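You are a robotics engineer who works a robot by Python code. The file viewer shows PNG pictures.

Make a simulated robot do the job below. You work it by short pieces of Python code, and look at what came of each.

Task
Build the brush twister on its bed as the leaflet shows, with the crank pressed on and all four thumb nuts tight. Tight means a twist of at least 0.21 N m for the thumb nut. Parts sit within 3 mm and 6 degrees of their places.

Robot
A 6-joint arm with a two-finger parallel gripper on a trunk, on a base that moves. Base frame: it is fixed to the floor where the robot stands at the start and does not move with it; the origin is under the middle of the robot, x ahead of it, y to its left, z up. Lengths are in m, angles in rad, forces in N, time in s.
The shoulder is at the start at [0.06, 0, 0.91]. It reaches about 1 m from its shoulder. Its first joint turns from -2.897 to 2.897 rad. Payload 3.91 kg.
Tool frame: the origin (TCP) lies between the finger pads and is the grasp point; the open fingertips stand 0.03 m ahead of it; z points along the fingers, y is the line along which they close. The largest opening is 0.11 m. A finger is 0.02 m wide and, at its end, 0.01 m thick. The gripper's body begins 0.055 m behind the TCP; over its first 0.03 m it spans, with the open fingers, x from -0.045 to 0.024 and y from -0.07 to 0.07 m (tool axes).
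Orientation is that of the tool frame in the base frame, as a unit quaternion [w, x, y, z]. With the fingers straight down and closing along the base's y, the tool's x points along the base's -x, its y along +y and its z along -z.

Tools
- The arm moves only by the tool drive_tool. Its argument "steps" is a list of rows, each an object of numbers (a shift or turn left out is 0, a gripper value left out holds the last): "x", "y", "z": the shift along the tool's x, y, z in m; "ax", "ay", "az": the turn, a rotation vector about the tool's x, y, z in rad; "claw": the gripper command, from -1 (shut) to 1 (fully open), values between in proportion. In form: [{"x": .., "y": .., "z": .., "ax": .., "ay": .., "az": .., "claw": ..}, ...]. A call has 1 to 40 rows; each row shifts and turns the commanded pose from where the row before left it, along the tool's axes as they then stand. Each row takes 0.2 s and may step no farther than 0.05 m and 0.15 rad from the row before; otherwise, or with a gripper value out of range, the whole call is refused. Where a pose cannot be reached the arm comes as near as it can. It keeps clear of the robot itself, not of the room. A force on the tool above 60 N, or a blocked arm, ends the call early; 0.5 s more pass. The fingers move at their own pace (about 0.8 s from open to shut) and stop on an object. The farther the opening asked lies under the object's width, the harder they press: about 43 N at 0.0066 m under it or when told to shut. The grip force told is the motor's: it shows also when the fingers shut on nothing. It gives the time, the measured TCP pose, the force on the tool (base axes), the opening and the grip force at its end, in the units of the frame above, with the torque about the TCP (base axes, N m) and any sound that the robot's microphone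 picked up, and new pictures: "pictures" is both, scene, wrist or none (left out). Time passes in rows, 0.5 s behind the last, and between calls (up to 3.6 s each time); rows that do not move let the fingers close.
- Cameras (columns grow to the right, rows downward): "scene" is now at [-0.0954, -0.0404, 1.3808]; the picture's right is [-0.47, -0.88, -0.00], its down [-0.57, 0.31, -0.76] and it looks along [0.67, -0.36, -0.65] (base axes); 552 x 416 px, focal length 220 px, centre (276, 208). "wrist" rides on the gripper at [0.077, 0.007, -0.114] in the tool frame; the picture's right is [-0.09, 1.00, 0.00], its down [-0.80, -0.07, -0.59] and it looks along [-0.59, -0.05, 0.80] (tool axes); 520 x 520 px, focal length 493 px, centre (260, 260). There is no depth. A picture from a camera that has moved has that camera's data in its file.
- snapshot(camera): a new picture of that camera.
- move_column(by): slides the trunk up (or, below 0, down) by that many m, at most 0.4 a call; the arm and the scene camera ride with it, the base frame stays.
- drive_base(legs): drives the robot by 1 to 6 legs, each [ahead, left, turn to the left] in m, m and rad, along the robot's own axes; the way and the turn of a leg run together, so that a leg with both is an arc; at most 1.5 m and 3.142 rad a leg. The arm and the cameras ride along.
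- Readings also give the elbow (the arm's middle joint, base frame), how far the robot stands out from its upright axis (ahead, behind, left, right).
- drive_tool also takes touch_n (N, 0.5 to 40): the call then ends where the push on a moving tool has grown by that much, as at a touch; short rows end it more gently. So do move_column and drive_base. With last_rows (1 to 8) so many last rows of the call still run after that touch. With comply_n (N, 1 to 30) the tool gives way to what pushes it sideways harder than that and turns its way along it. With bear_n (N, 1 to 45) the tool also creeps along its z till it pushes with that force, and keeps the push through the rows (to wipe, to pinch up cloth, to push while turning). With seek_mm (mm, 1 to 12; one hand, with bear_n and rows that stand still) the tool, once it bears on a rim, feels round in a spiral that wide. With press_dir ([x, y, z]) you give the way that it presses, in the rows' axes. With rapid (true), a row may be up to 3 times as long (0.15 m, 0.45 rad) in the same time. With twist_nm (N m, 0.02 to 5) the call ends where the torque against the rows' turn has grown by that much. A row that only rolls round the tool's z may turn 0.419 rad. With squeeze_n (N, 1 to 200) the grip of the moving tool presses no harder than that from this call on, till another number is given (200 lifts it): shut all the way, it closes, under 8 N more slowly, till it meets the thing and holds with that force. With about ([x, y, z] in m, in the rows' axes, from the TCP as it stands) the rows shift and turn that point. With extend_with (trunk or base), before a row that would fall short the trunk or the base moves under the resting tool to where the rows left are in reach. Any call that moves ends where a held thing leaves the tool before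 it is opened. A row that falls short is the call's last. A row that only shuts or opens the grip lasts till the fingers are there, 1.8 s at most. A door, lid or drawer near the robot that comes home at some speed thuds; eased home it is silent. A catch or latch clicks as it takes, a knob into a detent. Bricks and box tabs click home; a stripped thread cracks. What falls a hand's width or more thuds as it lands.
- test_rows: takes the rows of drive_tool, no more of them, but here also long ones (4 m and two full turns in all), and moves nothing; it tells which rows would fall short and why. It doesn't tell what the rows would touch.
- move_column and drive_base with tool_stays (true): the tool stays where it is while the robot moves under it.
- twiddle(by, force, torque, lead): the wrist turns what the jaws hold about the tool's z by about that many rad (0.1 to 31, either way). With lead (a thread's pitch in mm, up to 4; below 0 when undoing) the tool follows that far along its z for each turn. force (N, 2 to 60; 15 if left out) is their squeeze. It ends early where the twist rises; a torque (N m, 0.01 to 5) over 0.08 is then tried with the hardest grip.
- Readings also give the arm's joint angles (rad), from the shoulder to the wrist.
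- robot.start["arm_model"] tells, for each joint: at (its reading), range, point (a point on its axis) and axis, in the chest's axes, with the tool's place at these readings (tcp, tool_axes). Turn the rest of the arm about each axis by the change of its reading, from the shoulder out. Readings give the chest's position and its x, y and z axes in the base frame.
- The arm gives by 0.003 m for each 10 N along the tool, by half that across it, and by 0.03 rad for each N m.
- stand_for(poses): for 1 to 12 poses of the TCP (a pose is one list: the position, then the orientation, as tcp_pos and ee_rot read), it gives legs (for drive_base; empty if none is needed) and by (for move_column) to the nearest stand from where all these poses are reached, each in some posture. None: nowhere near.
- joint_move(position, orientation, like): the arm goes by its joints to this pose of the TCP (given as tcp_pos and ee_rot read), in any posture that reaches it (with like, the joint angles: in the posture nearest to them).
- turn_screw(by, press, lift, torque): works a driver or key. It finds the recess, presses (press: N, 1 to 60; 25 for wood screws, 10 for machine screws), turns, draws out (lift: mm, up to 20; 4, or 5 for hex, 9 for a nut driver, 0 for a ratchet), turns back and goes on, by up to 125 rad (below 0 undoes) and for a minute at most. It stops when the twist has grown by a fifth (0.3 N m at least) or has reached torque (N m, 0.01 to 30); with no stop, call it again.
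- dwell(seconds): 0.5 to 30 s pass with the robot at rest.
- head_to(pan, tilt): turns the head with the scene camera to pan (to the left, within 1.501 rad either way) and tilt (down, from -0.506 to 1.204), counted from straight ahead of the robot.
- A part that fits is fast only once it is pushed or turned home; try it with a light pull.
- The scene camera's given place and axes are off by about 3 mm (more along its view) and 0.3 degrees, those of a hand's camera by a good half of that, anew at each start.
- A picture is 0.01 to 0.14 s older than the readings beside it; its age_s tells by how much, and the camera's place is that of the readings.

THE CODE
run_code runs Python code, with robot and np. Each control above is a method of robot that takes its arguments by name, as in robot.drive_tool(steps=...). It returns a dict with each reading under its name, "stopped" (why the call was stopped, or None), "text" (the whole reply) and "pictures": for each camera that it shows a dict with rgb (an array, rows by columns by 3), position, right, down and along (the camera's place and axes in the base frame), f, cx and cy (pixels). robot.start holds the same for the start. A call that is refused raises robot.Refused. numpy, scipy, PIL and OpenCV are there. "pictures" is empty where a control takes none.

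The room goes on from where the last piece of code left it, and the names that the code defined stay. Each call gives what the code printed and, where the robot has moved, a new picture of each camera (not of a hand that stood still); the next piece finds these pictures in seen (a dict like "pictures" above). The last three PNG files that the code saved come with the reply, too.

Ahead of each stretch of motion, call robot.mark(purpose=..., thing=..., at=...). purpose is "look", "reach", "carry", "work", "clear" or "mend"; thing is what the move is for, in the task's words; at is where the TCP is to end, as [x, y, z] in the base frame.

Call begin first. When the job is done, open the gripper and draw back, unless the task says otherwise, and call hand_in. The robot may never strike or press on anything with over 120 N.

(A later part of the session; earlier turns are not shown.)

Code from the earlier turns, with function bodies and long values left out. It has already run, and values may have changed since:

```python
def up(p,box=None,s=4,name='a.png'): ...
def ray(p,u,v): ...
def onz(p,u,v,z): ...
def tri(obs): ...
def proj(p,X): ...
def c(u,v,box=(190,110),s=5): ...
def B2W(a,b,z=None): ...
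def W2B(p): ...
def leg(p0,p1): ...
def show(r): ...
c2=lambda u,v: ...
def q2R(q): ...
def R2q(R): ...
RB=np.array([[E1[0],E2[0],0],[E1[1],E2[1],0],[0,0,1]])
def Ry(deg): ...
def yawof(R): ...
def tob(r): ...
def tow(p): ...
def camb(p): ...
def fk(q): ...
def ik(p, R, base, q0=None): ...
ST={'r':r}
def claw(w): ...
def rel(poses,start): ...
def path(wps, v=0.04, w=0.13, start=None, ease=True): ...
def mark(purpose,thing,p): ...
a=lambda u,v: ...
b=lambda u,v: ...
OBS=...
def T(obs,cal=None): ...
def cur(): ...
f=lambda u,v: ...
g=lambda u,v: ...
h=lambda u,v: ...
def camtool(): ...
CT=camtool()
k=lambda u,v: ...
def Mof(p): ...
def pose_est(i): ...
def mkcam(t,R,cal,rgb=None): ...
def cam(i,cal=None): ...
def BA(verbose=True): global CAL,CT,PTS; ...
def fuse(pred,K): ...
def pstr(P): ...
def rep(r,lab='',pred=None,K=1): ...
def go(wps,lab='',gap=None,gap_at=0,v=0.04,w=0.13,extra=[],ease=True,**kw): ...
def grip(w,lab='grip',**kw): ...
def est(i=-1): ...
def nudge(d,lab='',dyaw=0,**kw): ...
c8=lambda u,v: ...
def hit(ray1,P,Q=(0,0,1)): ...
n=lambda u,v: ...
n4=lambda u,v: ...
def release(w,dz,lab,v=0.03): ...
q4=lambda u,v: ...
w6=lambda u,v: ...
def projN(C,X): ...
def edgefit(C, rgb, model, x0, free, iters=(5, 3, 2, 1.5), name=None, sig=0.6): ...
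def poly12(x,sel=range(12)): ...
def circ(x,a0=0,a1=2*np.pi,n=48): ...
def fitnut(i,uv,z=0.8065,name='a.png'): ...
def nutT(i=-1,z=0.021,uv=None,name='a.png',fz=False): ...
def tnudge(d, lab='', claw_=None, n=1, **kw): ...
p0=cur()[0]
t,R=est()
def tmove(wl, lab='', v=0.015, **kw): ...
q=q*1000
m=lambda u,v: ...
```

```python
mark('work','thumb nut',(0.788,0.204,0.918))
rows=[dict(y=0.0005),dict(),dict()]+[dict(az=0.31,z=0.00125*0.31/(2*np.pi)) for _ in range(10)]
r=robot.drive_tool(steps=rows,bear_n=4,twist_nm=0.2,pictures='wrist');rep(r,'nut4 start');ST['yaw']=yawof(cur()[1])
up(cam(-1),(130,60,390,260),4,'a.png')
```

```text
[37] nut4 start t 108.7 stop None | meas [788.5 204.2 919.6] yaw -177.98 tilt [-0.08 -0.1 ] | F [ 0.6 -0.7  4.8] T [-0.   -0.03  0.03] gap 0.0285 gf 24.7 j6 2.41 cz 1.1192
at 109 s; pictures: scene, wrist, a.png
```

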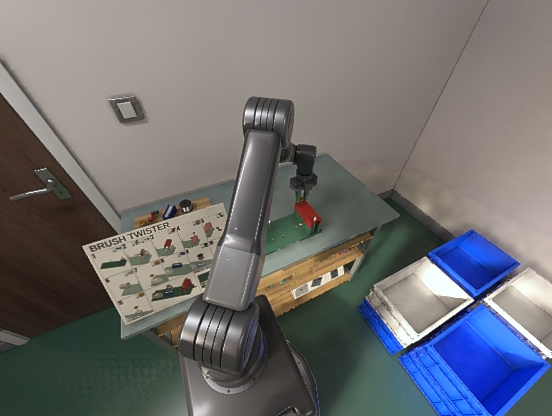

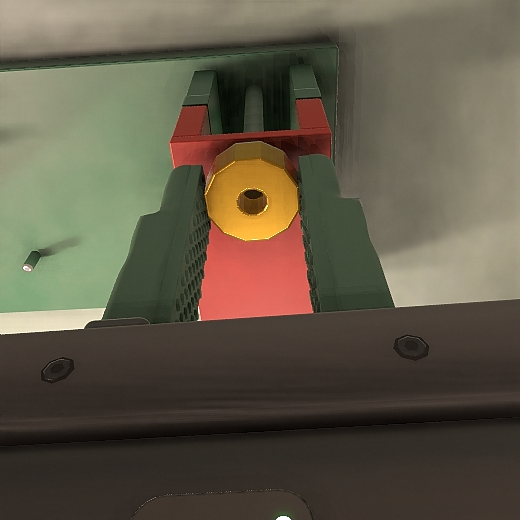

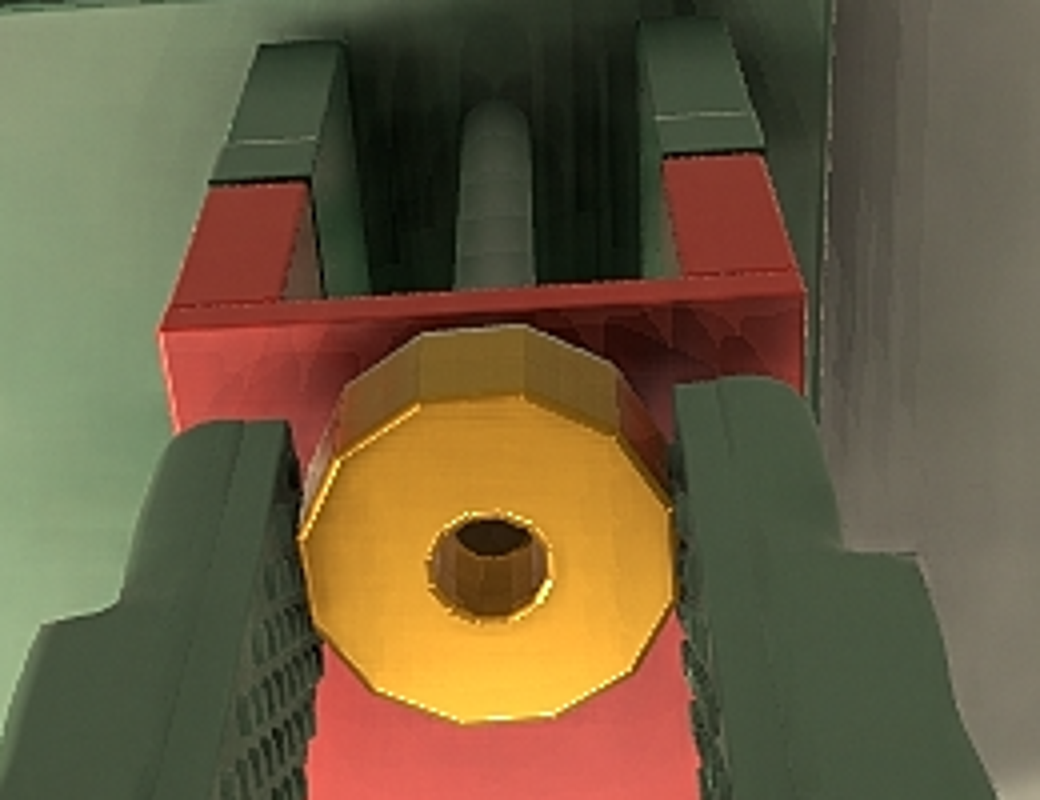

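```python
r=tmove([(0,0,-3)],'nut4 pull',v=0.0015)
if r['force'][2]<-1.5:
    r=robot.twiddle(by=12.0,force=15,lead=1.25,torque=0.3);rep(r,'nut4 tw1');ST['yaw']=yawof(cur()[1])
up(cam(-1),(130,60,390,260),4,'a.png')
```

```text
[38] nut4 pull t 109.3 stop None | meas [788.5 204.3 919.6] yaw -177.95 tilt [-0.08 -0.1 ] | F [ 2.5 -1.1 -1.5] T [ 0.02 -0.05 -0.02] gap 0.0285 gf 24.9 j6 2.41 cz 1.1191
    aim [788.5 204.2 922.6] yaw -177.98 tilt [-0.08 -0.1 ]
at 109 s; pictures: scene, wrist, a.png
```

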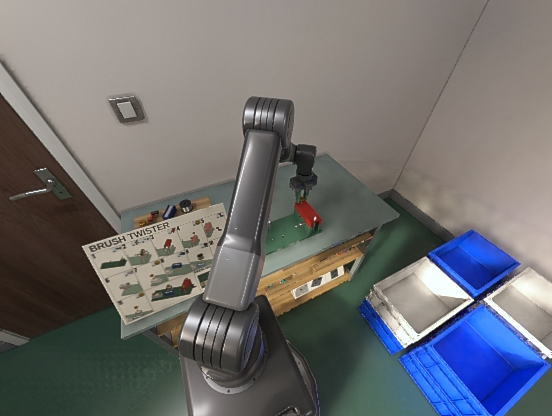

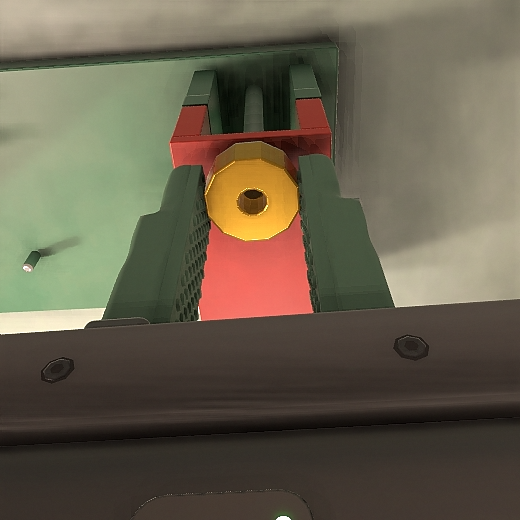

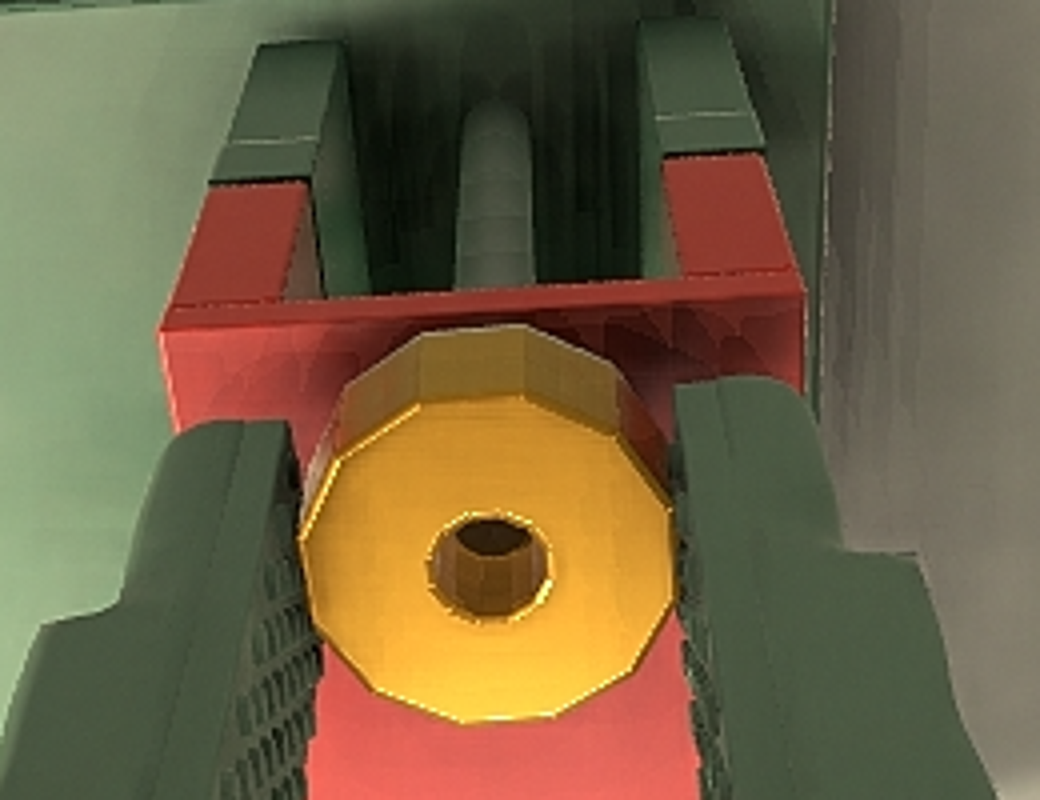

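```python
r=robot.twiddle(by=12.5,force=15,lead=1.25,torque=0.3);rep(r,'nut4 tw1');ST['yaw']=yawof(cur()[1])
print({k:v for k,v in r.items() if k not in ('text','pictures')}.keys())
up(cam(-1),(130,60,390,260),4,'a.png')
```

```text
[39] nut4 tw1 t 157.1 stop None | meas [787.8 205.5 915.8] yaw -175.06 tilt [-0.5  -0.36] | F [0. 0. 0.] T [0.02 0.01 0.  ] gap 0.0446 gf 0.1 j6 2.367 cz 1.1192
   > mean force: [-0.21, -0.2, 0.14]
   > fingers rolled: 12.497
   > strokes: 5
dict_keys(['stopped', 't', 'tcp_pos', 'ee_rot', 'force', 'mean force', 'wrist_torque', 'finger_gap', 'gripper_force', 'joint angles', 'elbow', 'trunk travel left (down, up)', 'robot x, y, heading', 'stands out', 'chest position', 'chest axes', 'head pan, tilt', 'fingers rolled', 'strokes'])
at 157 s; pictures: scene, wrist, a.png
```

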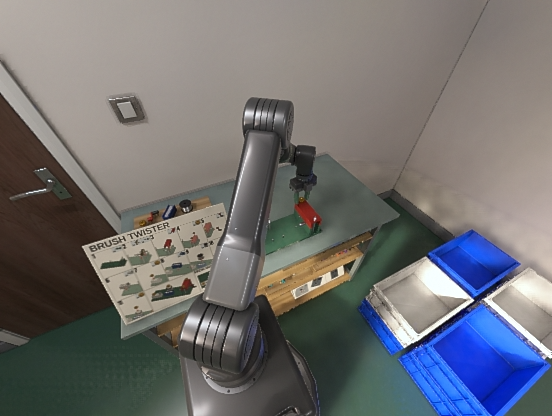

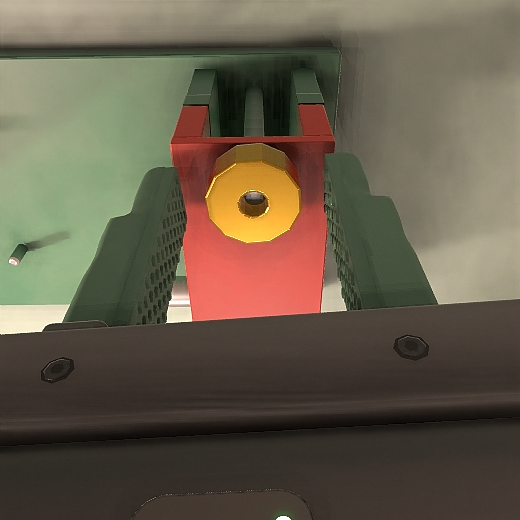

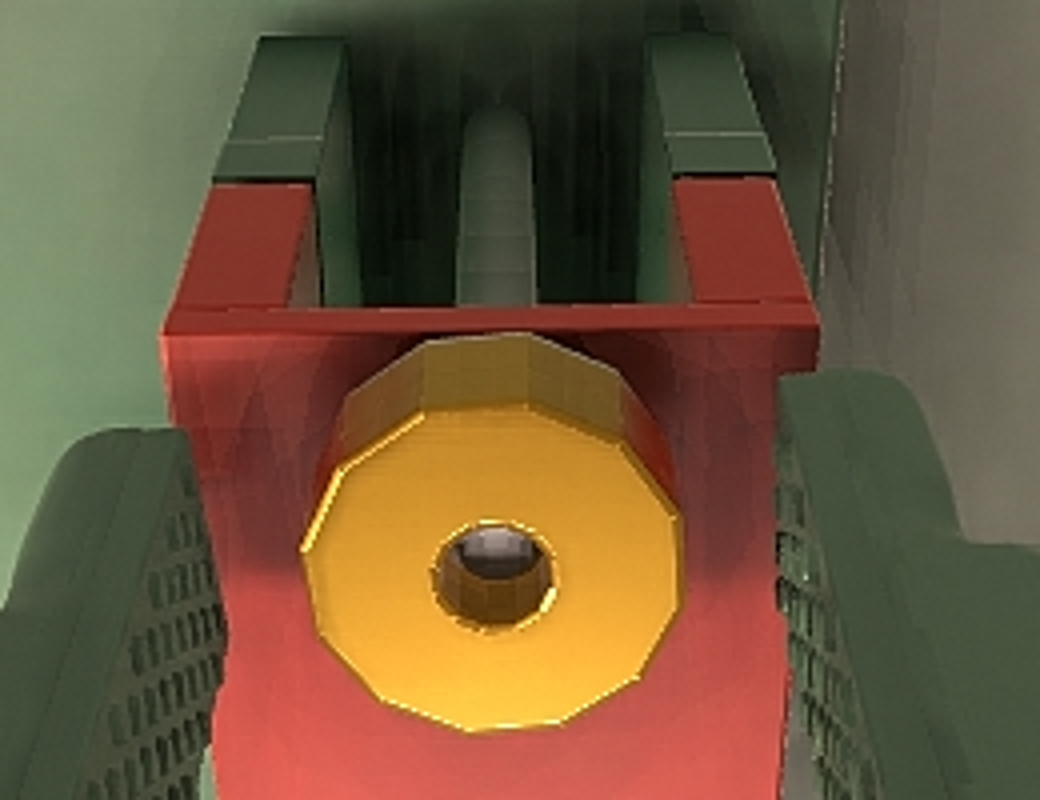

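```python
for i in (37,39):
    rgb=cam(i)['rgb'];x,e=edgefit(CT,rgb,poly12,[0,0,0.02,np.radians(15),0.0151],[0,1,2,3],iters=(5,3,2,1.5),name='a.png');print(i,x[:3]*1000,np.degrees(x[3]),e,(est(i)[0]+est(i)[1]@x[:3])*1000)
```

```text
37 [-2.4354 -0.528  24.5904] 14.582860184054868 0.21579487934250452 [788.0908 201.7184 894.9787]
39 [-2.934  -0.2147 24.055 ] 14.37719311009643 0.27905868959581115 [788.0308 202.303  891.7927]
at 157 s; pictures: a.png
```

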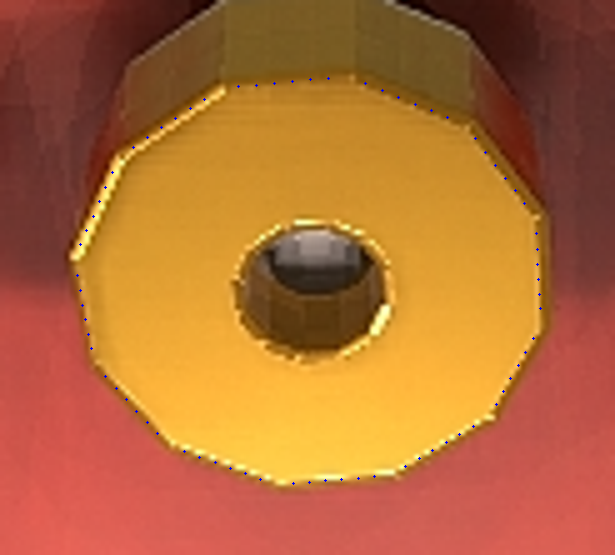

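```python
r=tmove([(-0.6,0,-2)],'raise',v=0.003)
r=robot.twiddle(by=31,force=15,lead=1.25,torque=0.3);rep(r,'nut4 tw2');ST['yaw']=yawof(cur()[1])
up(cam(-1),(130,60,390,260),4,'a.png')
```

```text
[40] raise t 157.6 stop None | meas [788.2 203.5 917.6] yaw -175.13 tilt [-0.5  -0.36] | F [-1.   0.5  1.4] T [-0.03 -0.03  0.02] gap 0.0446 gf 0.2 j6 2.367 cz 1.1192
    aim [787.9 204.9 917.8] yaw -175.06 tilt [-0.5  -0.36]
[41] nut4 tw2 t 220.2 stop None | meas [789.3 205.2 915.3] yaw 174.53 tilt [-0.53  0.15] | F [-0.4 -0.1  0.1] T [-0.01  0.   -0.06] gap 0.0444 gf 0.0 j6 2.543 cz 1.1192
   > mean force: [0.11, -0.76, 0.15]
   > fingers rolled: 15.882
   > strokes: 6
at 220 s; pictures: scene, wrist, a.png
```

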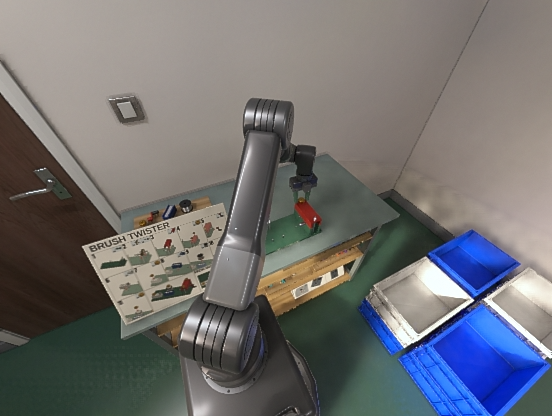

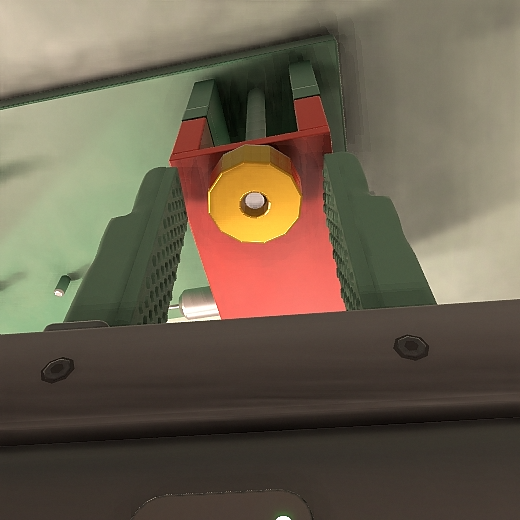

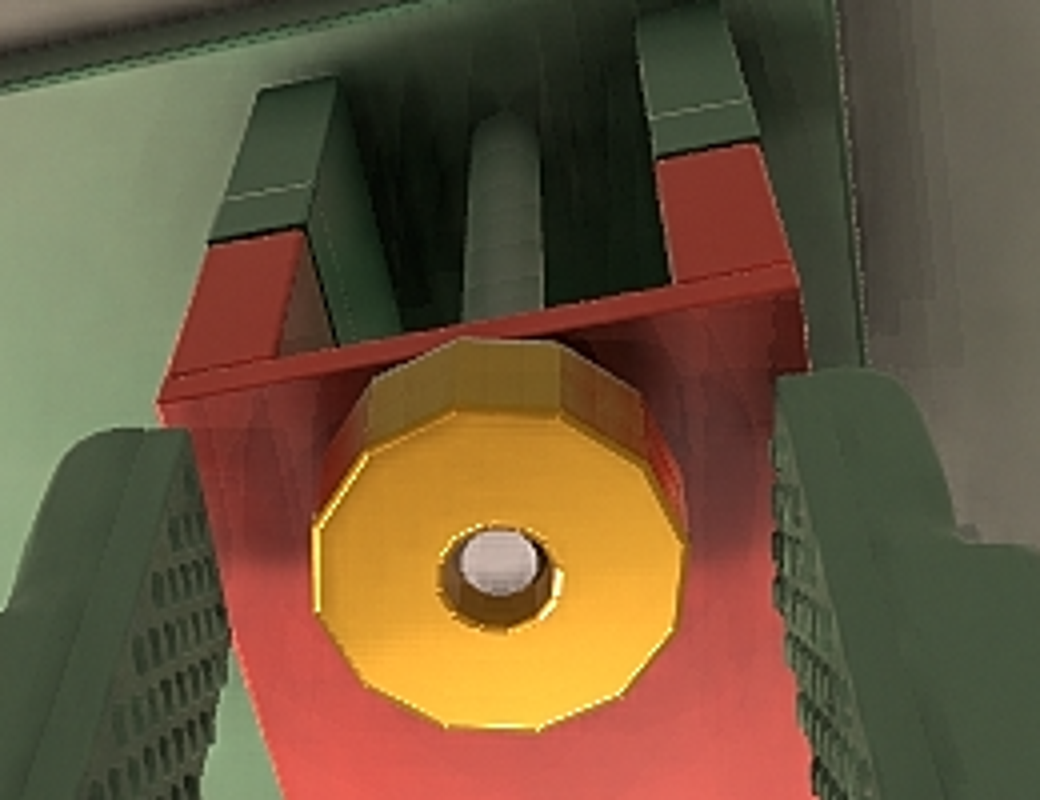

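```python
print(r['text'])
r=robot.twiddle(by=31,force=15,lead=1.25,torque=0.3);rep(r,'nut4 tw3');ST['yaw']=yawof(cur()[1])
up(cam(-1),(130,60,390,260),4,'a.png')
```

```text
t: 220.2
tcp_pos: [0.7491, -0.8328, 0.9148]
ee_rot: [0.0, 0.936, 0.353, -0.004]
force: [-0.3, 0.2, 0.1]
mean force: [0.11, -0.76, 0.15]
wrist_torque: [-0.01, 0.01, -0.06]
finger_gap: 0.0444
gripper_force: 0.0
joint angles: [0.693, 1.094, 0.0, 1.056, -0.003, 0.998, 2.543]
elbow: [0.4682, -0.8018, 1.362]
trunk travel left (down, up): [-0.534, 0.006]
robot x, y, heading: [0.0705, -0.8879, 0.82]
stands out: [0.609, 0.28, 0.28, 0.514]
chest position: [0.0727, -0.8886, 1.1192]
chest axes: [[0.6849, 0.7286, -0.0013], [-0.7286, 0.6849, 0.0016], [0.0021, -0.0002, 1.0]]
head pan, tilt: [-0.449, 0.798]
fingers rolled: 15.882
strokes: 6
[42] nut4 tw3 t 272.1 stop the twist at the wrist rose to the torque asked for | meas [788.3 205.2 913.7] yaw -118.90 tilt [-0.42  0.48] | F [0.9 0.7 1.6] T [-0.02 -0.01  0.01] gap 0.0454 gf 0.1 j6 1.375 cz 1.1192
   > mean force: [-0.65, -0.17, -0.22]
   > fingers rolled: 8.168
   > strokes: 5
   > stopped: the twist at the wrist rose to the torque asked for
at 272 s; pictures: scene, wrist, a.png
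```

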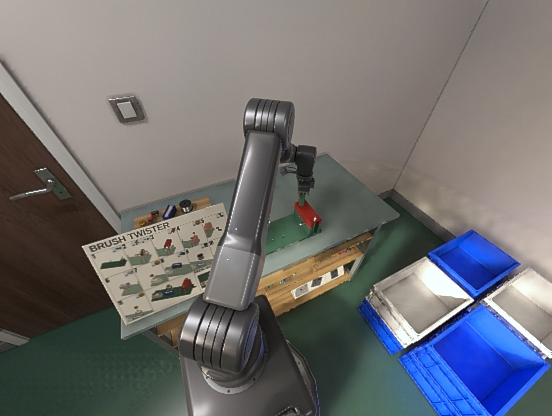

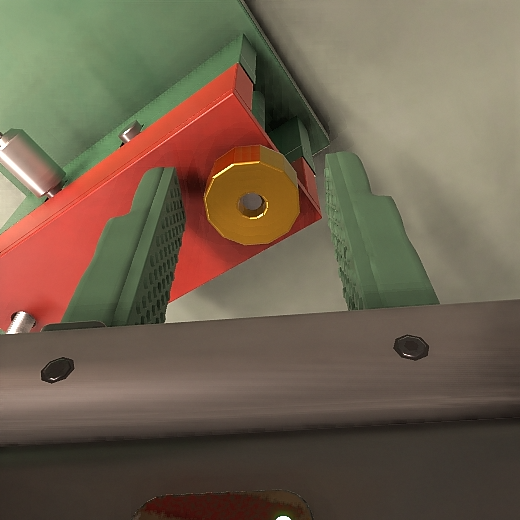

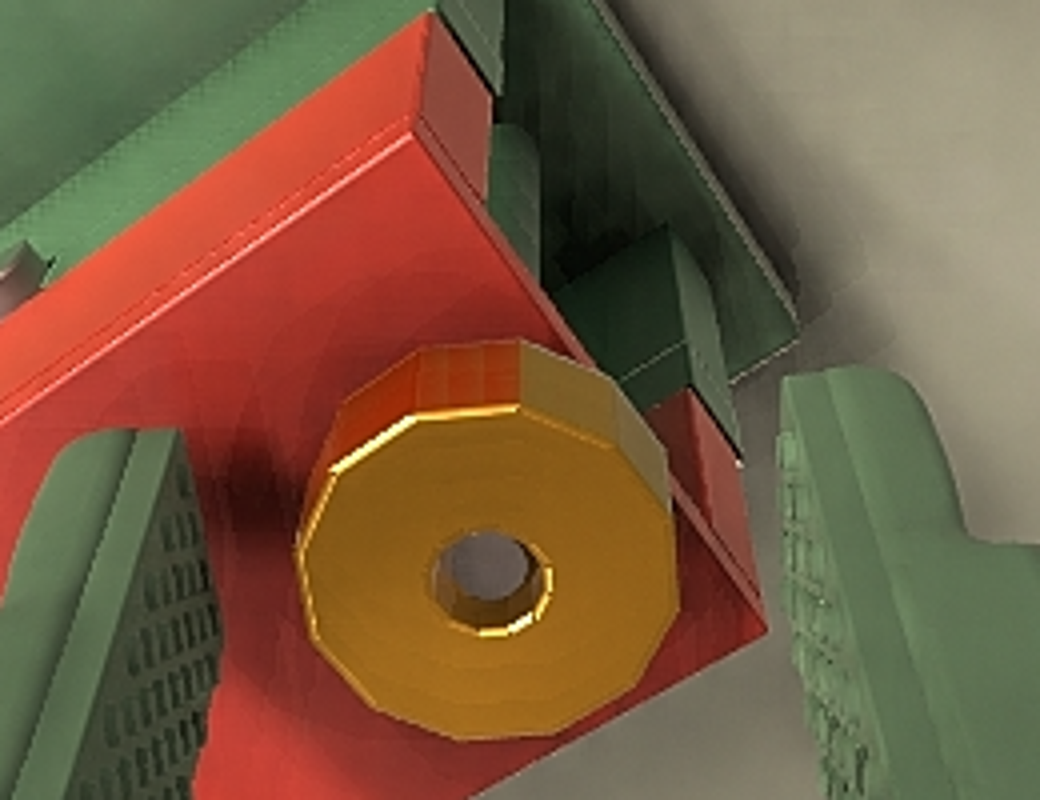

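```python
x3=fitnut(4,(650/3,550/3),0.807,'b.png');x2=fitnut(6,(43.2,164.3),0.807,None);x1=fitnut(5,(320,208.3),0.807,None)
mark('clear','thumb nut',(0.78,0.21,0.96))
ST['yaw']=-119
p0=cur()[0]
y3=(np.degrees(x3[3])+15+15)%30-15;print(y3)
r=go([((p0[0],p0[1],0.95),-117)],'up',v=0.03)
mark('reach','thumb nut',(x3[0],x3[1],0.826))
r=go([((0.74,0.24,0.975),-100),((0.52,0.37,0.965),-45),((0.32,0.402,0.915),y3-3),((x3[0],x3[1],0.865),y3)],'nut3 above',gap=0.046)
x=fitnut(-1,proj(cam(-1),x3[:3]),0.807)
```

```text
nut [289.7459 405.0188 807.    ] vertex at 21.6 R 15.14 res 0.10
nut [214.0214 383.8365 807.    ] vertex at 2.3 R 15.03 res 0.11
nut [100.6706 465.6882 807.    ] vertex at 6.1 R 15.08 res 0.15
6.6395518192828575
[43] up t 273.4 stop None | meas [788.6 203.9 949.7] yaw -116.97 tilt [ 0.18 -0.05] | F [0.2 0.4 0.1] T [0.01 0.01 0.01] gap 0.0454 gf 0.1 j6 1.34 cz 1.1191
    aim [788.3 205.2 950. ] yaw -117.00 tilt [ 0. -0.]
[44] nut3 above t 278.6 stop None | meas [289.5 403.  864.4] yaw 6.61 tilt [-0.2  -0.02] | F [ 0.3 -0.2  0.5] T [-0.   -0.01 -0.01] gap 0.0454 gf 0.0 j6 0.051 cz 1.12
    aim [289.7 405.  865. ] yaw 6.64 tilt [0. 0.]
nut [290.5115 404.9188 807.    ] vertex at 22.0 R 14.91 res 0.17
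at 279 s; pictures: scene, wrist, b.png, a.png
```

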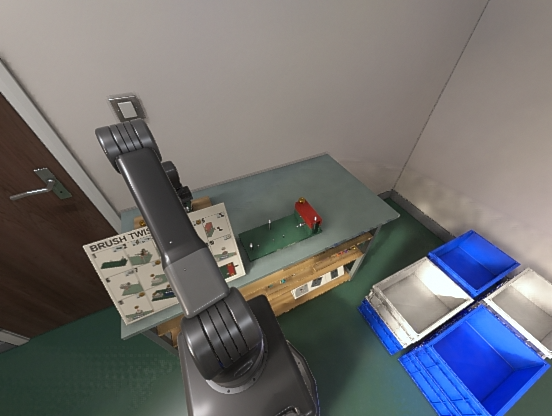

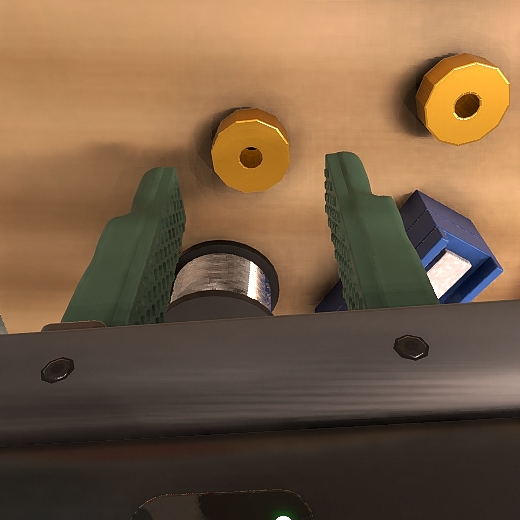

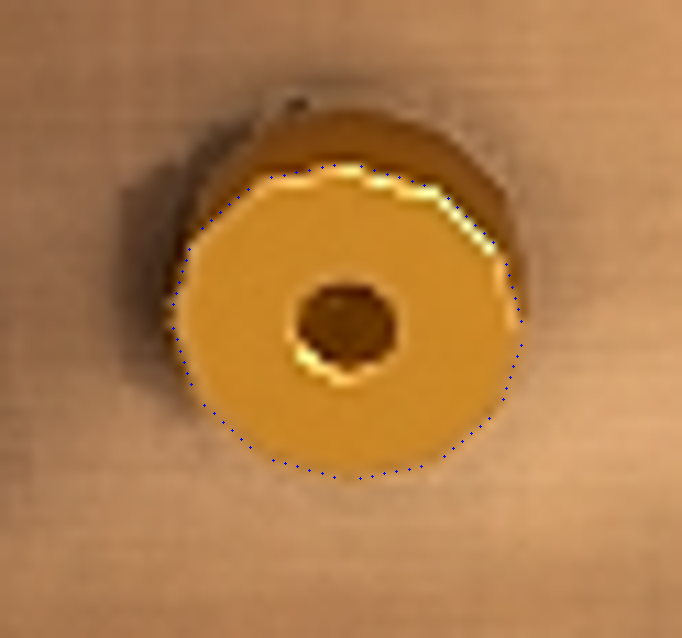

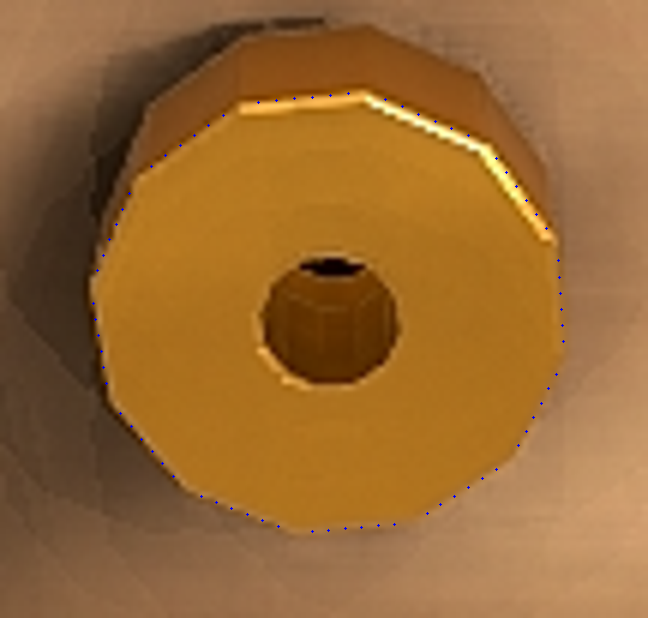

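```python
def pickdown(P,ztop,lab):
    t,R=est();q=R.T@(np.array(P)-t)*1000;print('in tool',q)
    ST['cmd']=(t,R)
    return tmove([(q[0],q[1],(q[2]-ztop)*0.5),(q[0],q[1],q[2]-ztop)],lab,v=0.012)
r=pickdown(x[:3],18.5,'nut3 down')
x=nutT(z=0.0185)
```

```text
in tool [-2.0314 -1.205  57.347 ]
[45] nut3 down t 279.9 stop None | meas [289.9 404.4 827.7] yaw 6.61 tilt [-0.26 -0.  ] | F [-1.   0.3 -0.1] T [-0.01  0.02  0.02] gap 0.0454 gf 0.0 j6 0.049 cz 1.12
    aim [290.5 405.  825.5] yaw 6.61 tilt [-0.2  -0.02]
nut in tool [ 0.0452  0.1546 18.5   ] vertex 14.5 R 14.70 res 0.22
at 280 s; pictures: scene, wrist, a.png
```

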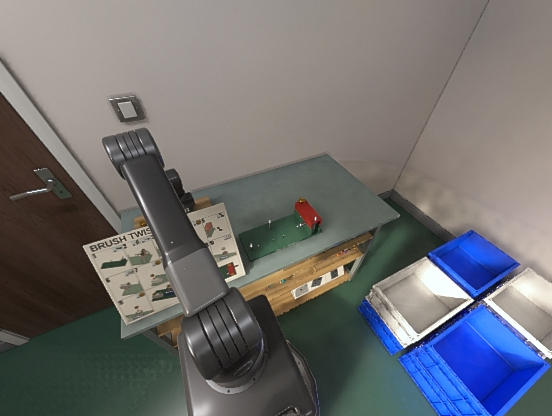

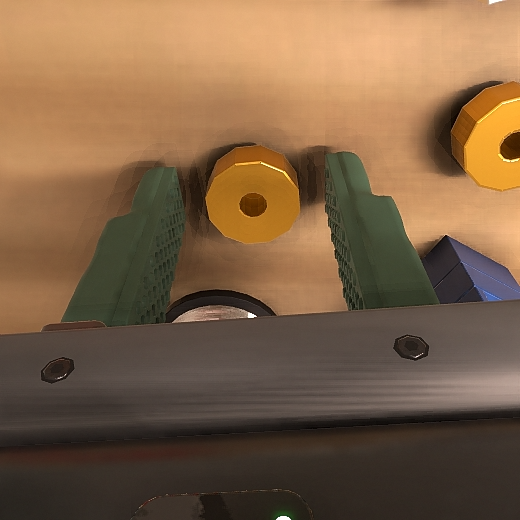

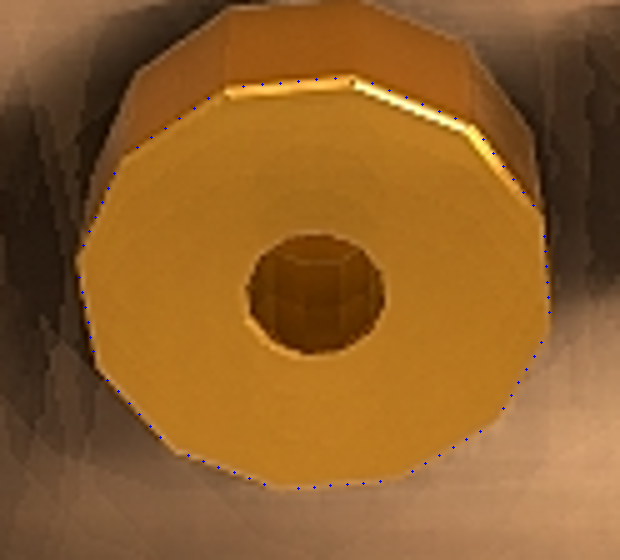

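```python
mark('work','thumb nut',(0.2905,0.405,0.826))
r=tnudge((-1.0,0,1.8),'nut3 grip',claw_=0,squeeze_n=25)
x=nutT(z=0.0195)
```

```text
[46] nut3 grip t 281.4 stop None | meas [289.7 405.3 825.5] yaw 6.63 tilt [ 0.06 -0.25] | F [ 0.2  1.  -0.3] T [ 0.02 -0.01  0.  ] gap 0.0284 gf 24.2 j6 0.054 cz 1.1199
    aim [290.1 405.7 824.8] yaw 6.61 tilt [-0.23 -0.01]
nut in tool [-0.8479 -0.1024 19.5   ] vertex 14.3 R 15.08 res 0.20
at 281 s; pictures: scene, wrist, a.png
```

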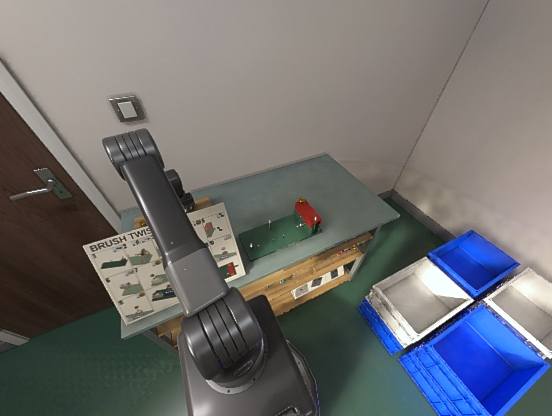

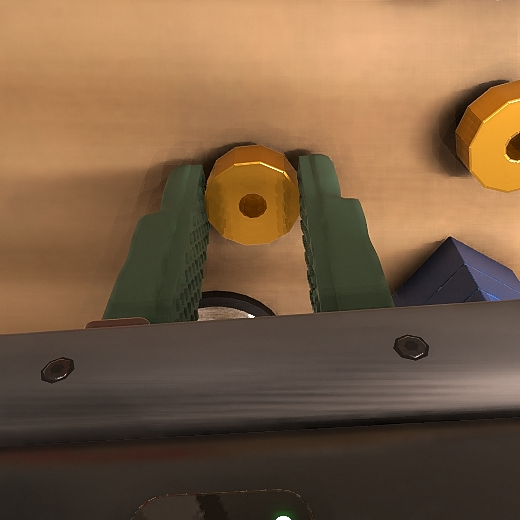

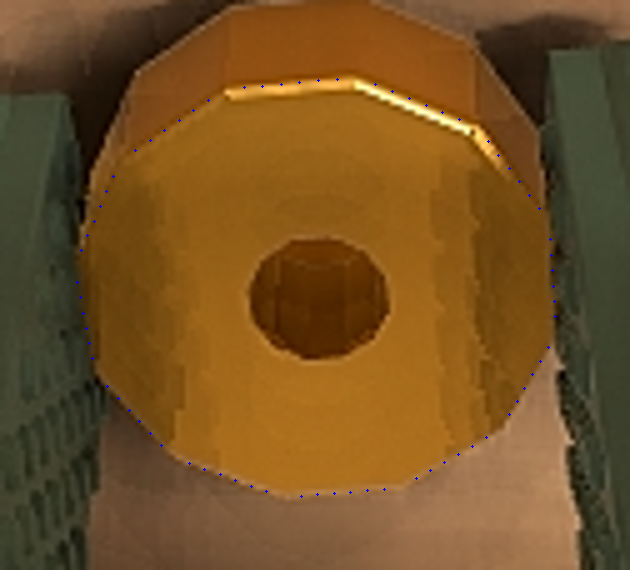

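```python
NX=-1.1
mark('carry','thumb nut',(0.7888,0.0884,0.92))
p0=cur()[0]
r=go([((p0[0],p0[1],0.86),7),((0.32,0.39,0.92),15),((0.58,0.30,0.985),55),((0.77,0.11,0.99),100),((0.7888,0.0884,0.972),110)],'nut3 over')
up(cam(-1),(130,0,390,260),4,'a.png')
```

```text
[47] nut3 over t 286.8 stop None | meas [789.1  90.2 969.9] yaw 110.18 tilt [0.08 0.2 ] | F [ 0.   0.1 -1. ] T [ 0.02 -0.02  0.  ] gap 0.0284 gf 23.9 j6 -2.758 cz 1.1202
    aim [788.8  88.4 972. ] yaw 110.00 tilt [0. 0.]
at 287 s; pictures: scene, wrist, a.png
```

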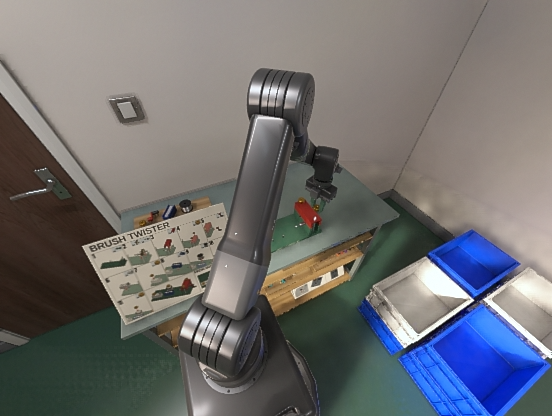

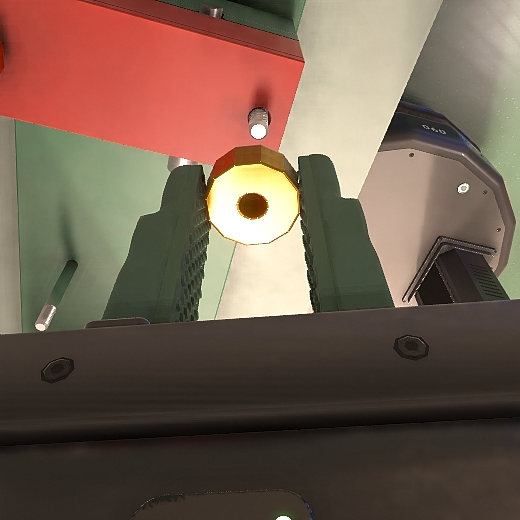

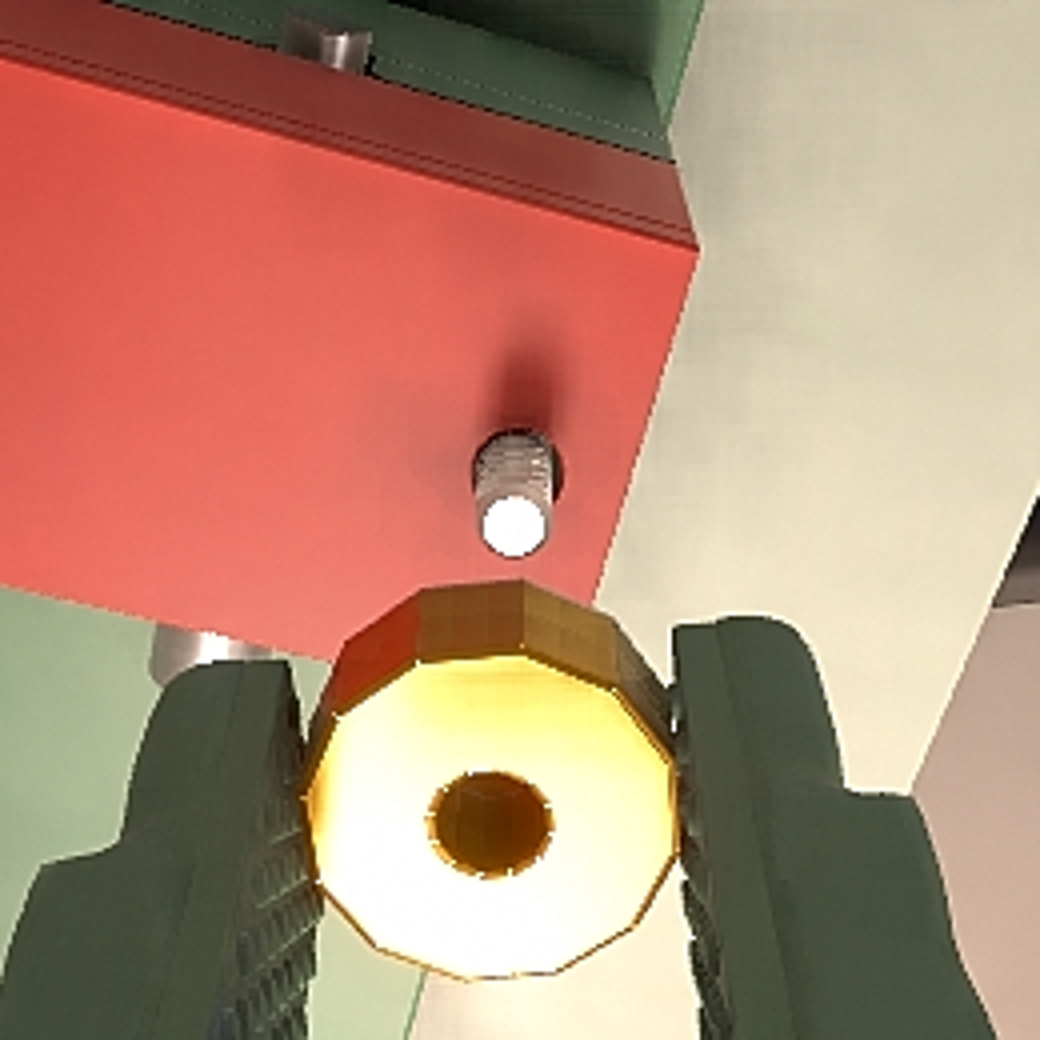

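```python
m=lambda u,v:(47,130+u/4,v/4)
OBS['studF'].append(m(513,526));OBS['studS']=[(2,323.3,65),(47,41,327.3)];OBS['pin2'].append((37,26.7,267.7));OBS['pin2'].append((39,12.8,261.7))
OBS['cv1']+=[(37,130+805/4,60+288/4),(42,130+767/4,60+631/4)];OBS['cv2']+=[(37,130+160/4,60+329/4),(42,130+412/4,60+133/4)]
BA(False)
for k_ in('studF','studB','studS','pin2','cv1','cv2','A1h','nut2'):print(k_,PTS[k_]*1000)
print(pstr(est()))
t,R=est();q=R.T@(PTS['studF']-t)*1000;print('stud in tool',q)
x=nutT(46,z=0.0195,name=None);x=nutT(33,z=0.0195,name=None)
```

```text
cal mm/mrad [-1.0694  2.5145  1.3129 -4.444   2.448   2.0902] finger [-0.5079  0.9779 -0.2926] cost 61.77278879358657 447
studF [788.8684  88.3348 890.9329]
studB [788.3281 204.7002 890.8254]
studS [617.1075 183.3979 858.4292]
pin2 [652.7763 116.7169 807.0141]
cv1 [814.9282 215.8481 875.6549]
cv2 [761.1529 215.4505 875.9602]
A1h [771.3049 110.7477 839.6998]
nut2 [214.2953 383.945  806.1059]
[789.1  90.  969.7] yaw 110.22 tilt [0.06 0.2 ]
stud in tool [-0.5877  1.6688 78.7229]
nut in tool [-0.8709 -0.1413 19.5   ] vertex 14.3 R 15.05 res 0.17
nut in tool [ 0.4366 -0.0435 19.5   ] vertex 15.7 R 15.02 res 0.17
at 287 s; pictures: none, as the robot has not moved
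```

```python
ST['cmd']=est()
dx,dy=q[0]-NX,q[1]+0.1
r=tmove([(dx,dy,12),(dx,dy,q[2]-39.5-3)],'nut3 low',v=0.012)
m=lambda u,v:(130+u/4,v/4)
print('corner before',onz(CT,*m(699,248),est(47)[0][2]-0.8758)*1000)
up(cam(-1),(130,0,390,260),4,'a.png')
```

```text
[48] nut3 low t 288.1 stop None | meas [792.5  88.3 934.5] yaw 110.18 tilt [0.1  0.16] | F [-0.2  0.1 -1.3] T [ 0.01  0.01 -0.05] gap 0.0284 gf 24.1 j6 -2.765 cz 1.1202
    aim [790.1  88.6 933.4] yaw 110.22 tilt [0.06 0.2 ]
corner before [20.6572 22.5036 93.8574]
at 288 s; pictures: scene, wrist, a.png
```

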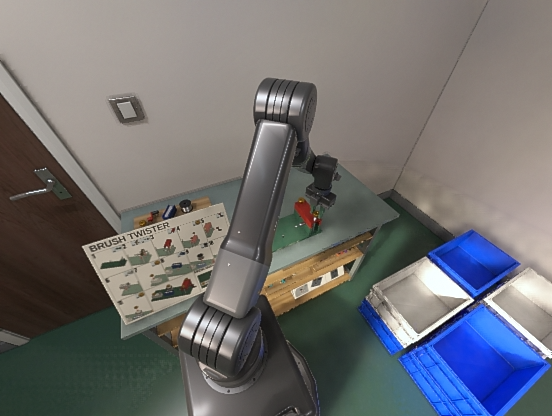

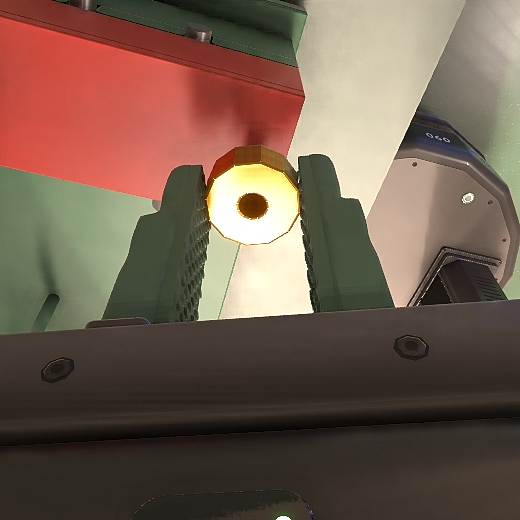

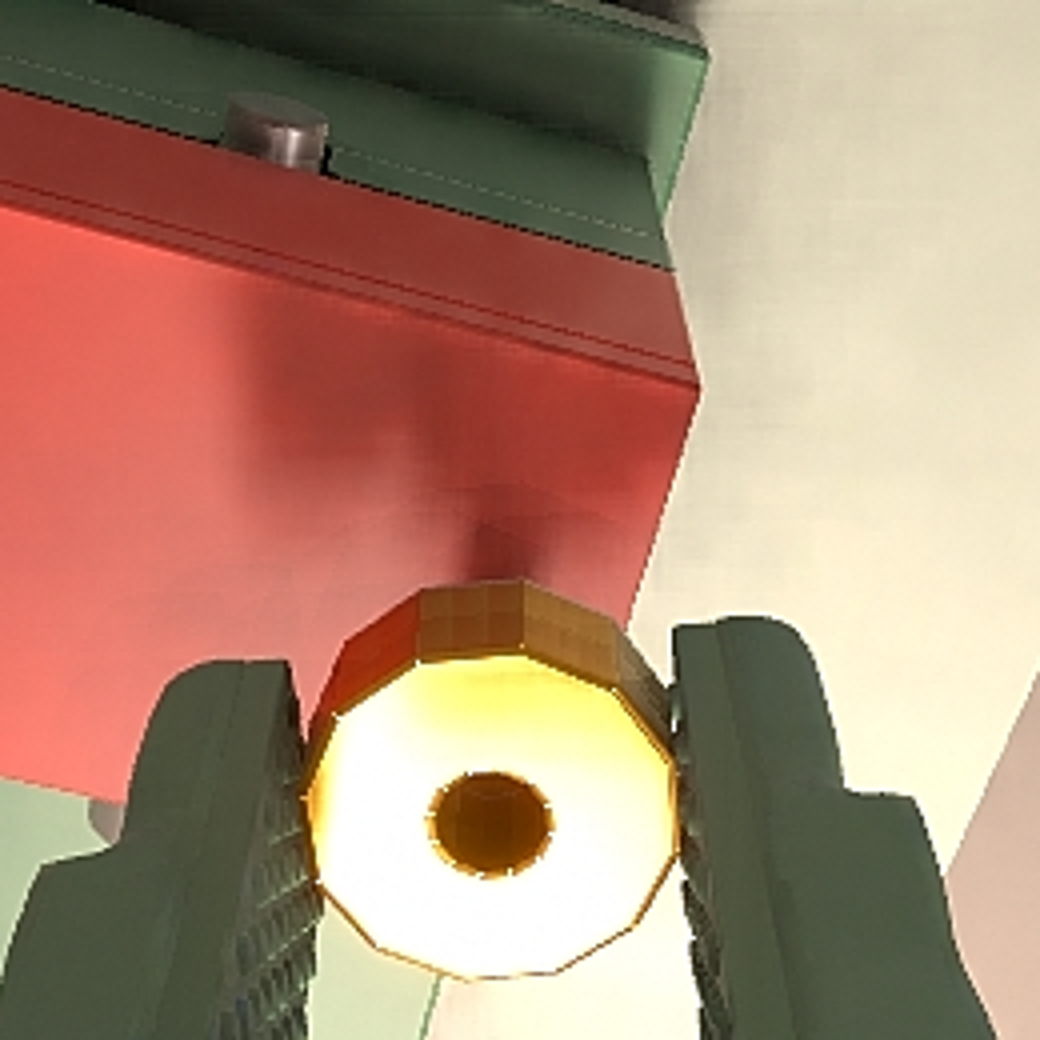

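```python
cn=onz(CT,*m(700,388),est()[0][2]-0.8758)*1000;st=cn[:2]-np.array([21.25,20.83]);print(cn,st)
t,R=est();q=R.T@(PTS['studF']-t)*1000;print('by reading',q)
st=0.7*st+0.3*q[:2];dx,dy=st[0]-NX,st[1]+0.1;print(dx,dy)
r=tmove([(dx,dy,1.5),(dx,dy,20)],'nut3 touch',v=0.002,touch_n=4)
up(cam(-1),(130,0,390,260),4,'a.png')
```

```text
[18.2616 19.7719 58.6558] [-2.9884 -1.0581]
by reading [-3.2669 -1.1756 43.533 ]
-1.9719262342644552 -0.9933620581798653
[49] nut3 touch t 290.9 stop stopped in row 12: the force on the tool changed by as much as was asked; the commanded pose now lies on the row's line, as far along as the tool got | meas [790.1  87.3 919.1] yaw 110.18 tilt [-0.06  0.09] | F [ 1.7 -2.2 -0.2] T [-0.06 -0.03  0.01] gap 0.0284 gf 24.4 j6 -2.756 cz 1.1201
   > stopped in row 12: the force on the tool changed by as much as was asked; the commanded pose now lies on the row's line, as far along as the tool got
at 291 s; pictures: scene, wrist, a.png
```

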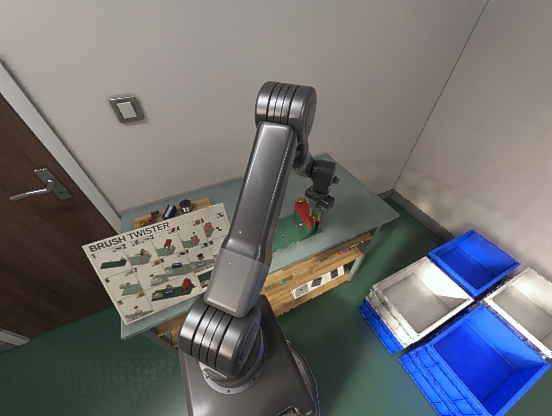

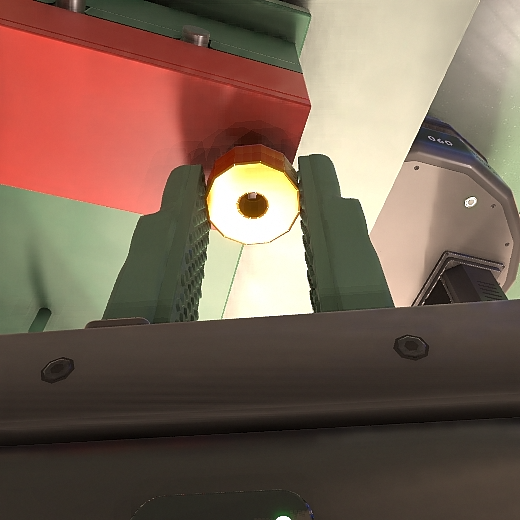

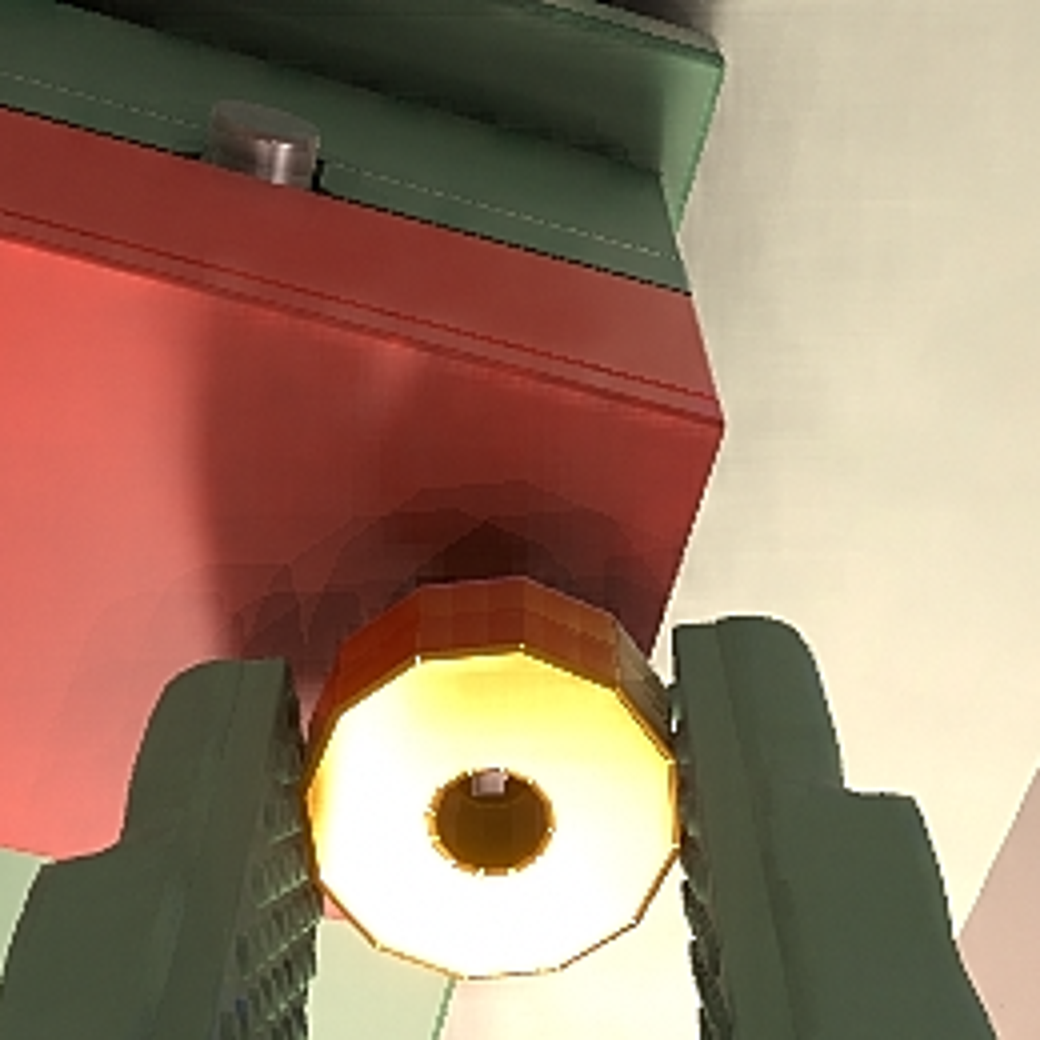

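```python
mark('work','thumb nut',(0.7888,0.0884,0.913))
def relief(k=0.00015):
    F=cur()[1].T@(RB.T@np.array(ST['r'].get('mean force',ST['r']['force'])));return dict(x=float(F[0]*k),y=float(F[1]*k))
def turnrows(a,n,lead=0.00125):
    wt=np.ones(n);wt[0]=wt[-1]=0.6;wt/=wt.sum()
    assert abs(a)*wt.max()<0.415
    return [dict(az=float(a*w),z=float(lead*a*w/(2*np.pi))) for w in wt]
rows=[relief(),dict()]+turnrows(5.62,18)
r=robot.drive_tool(steps=rows,bear_n=4,twist_nm=0.2,about=[-0.001,0,0],pictures='wrist');rep(r,'nut3 start');ST['yaw']=yawof(cur()[1])
up(cam(-1),(130,60,390,260),4,'a.png')
```

```text
[50] nut3 start t 295.6 stop None | meas [789.6  88.9 917.8] yaw 148.39 tilt [-0.18 -0.08] | F [ 5.4 -4.7  4.1] T [-0.05 -0.1   0.  ] gap 0.0285 gf 24.2 j6 2.866 cz 1.1184
at 296 s; pictures: scene, wrist, a.png
```

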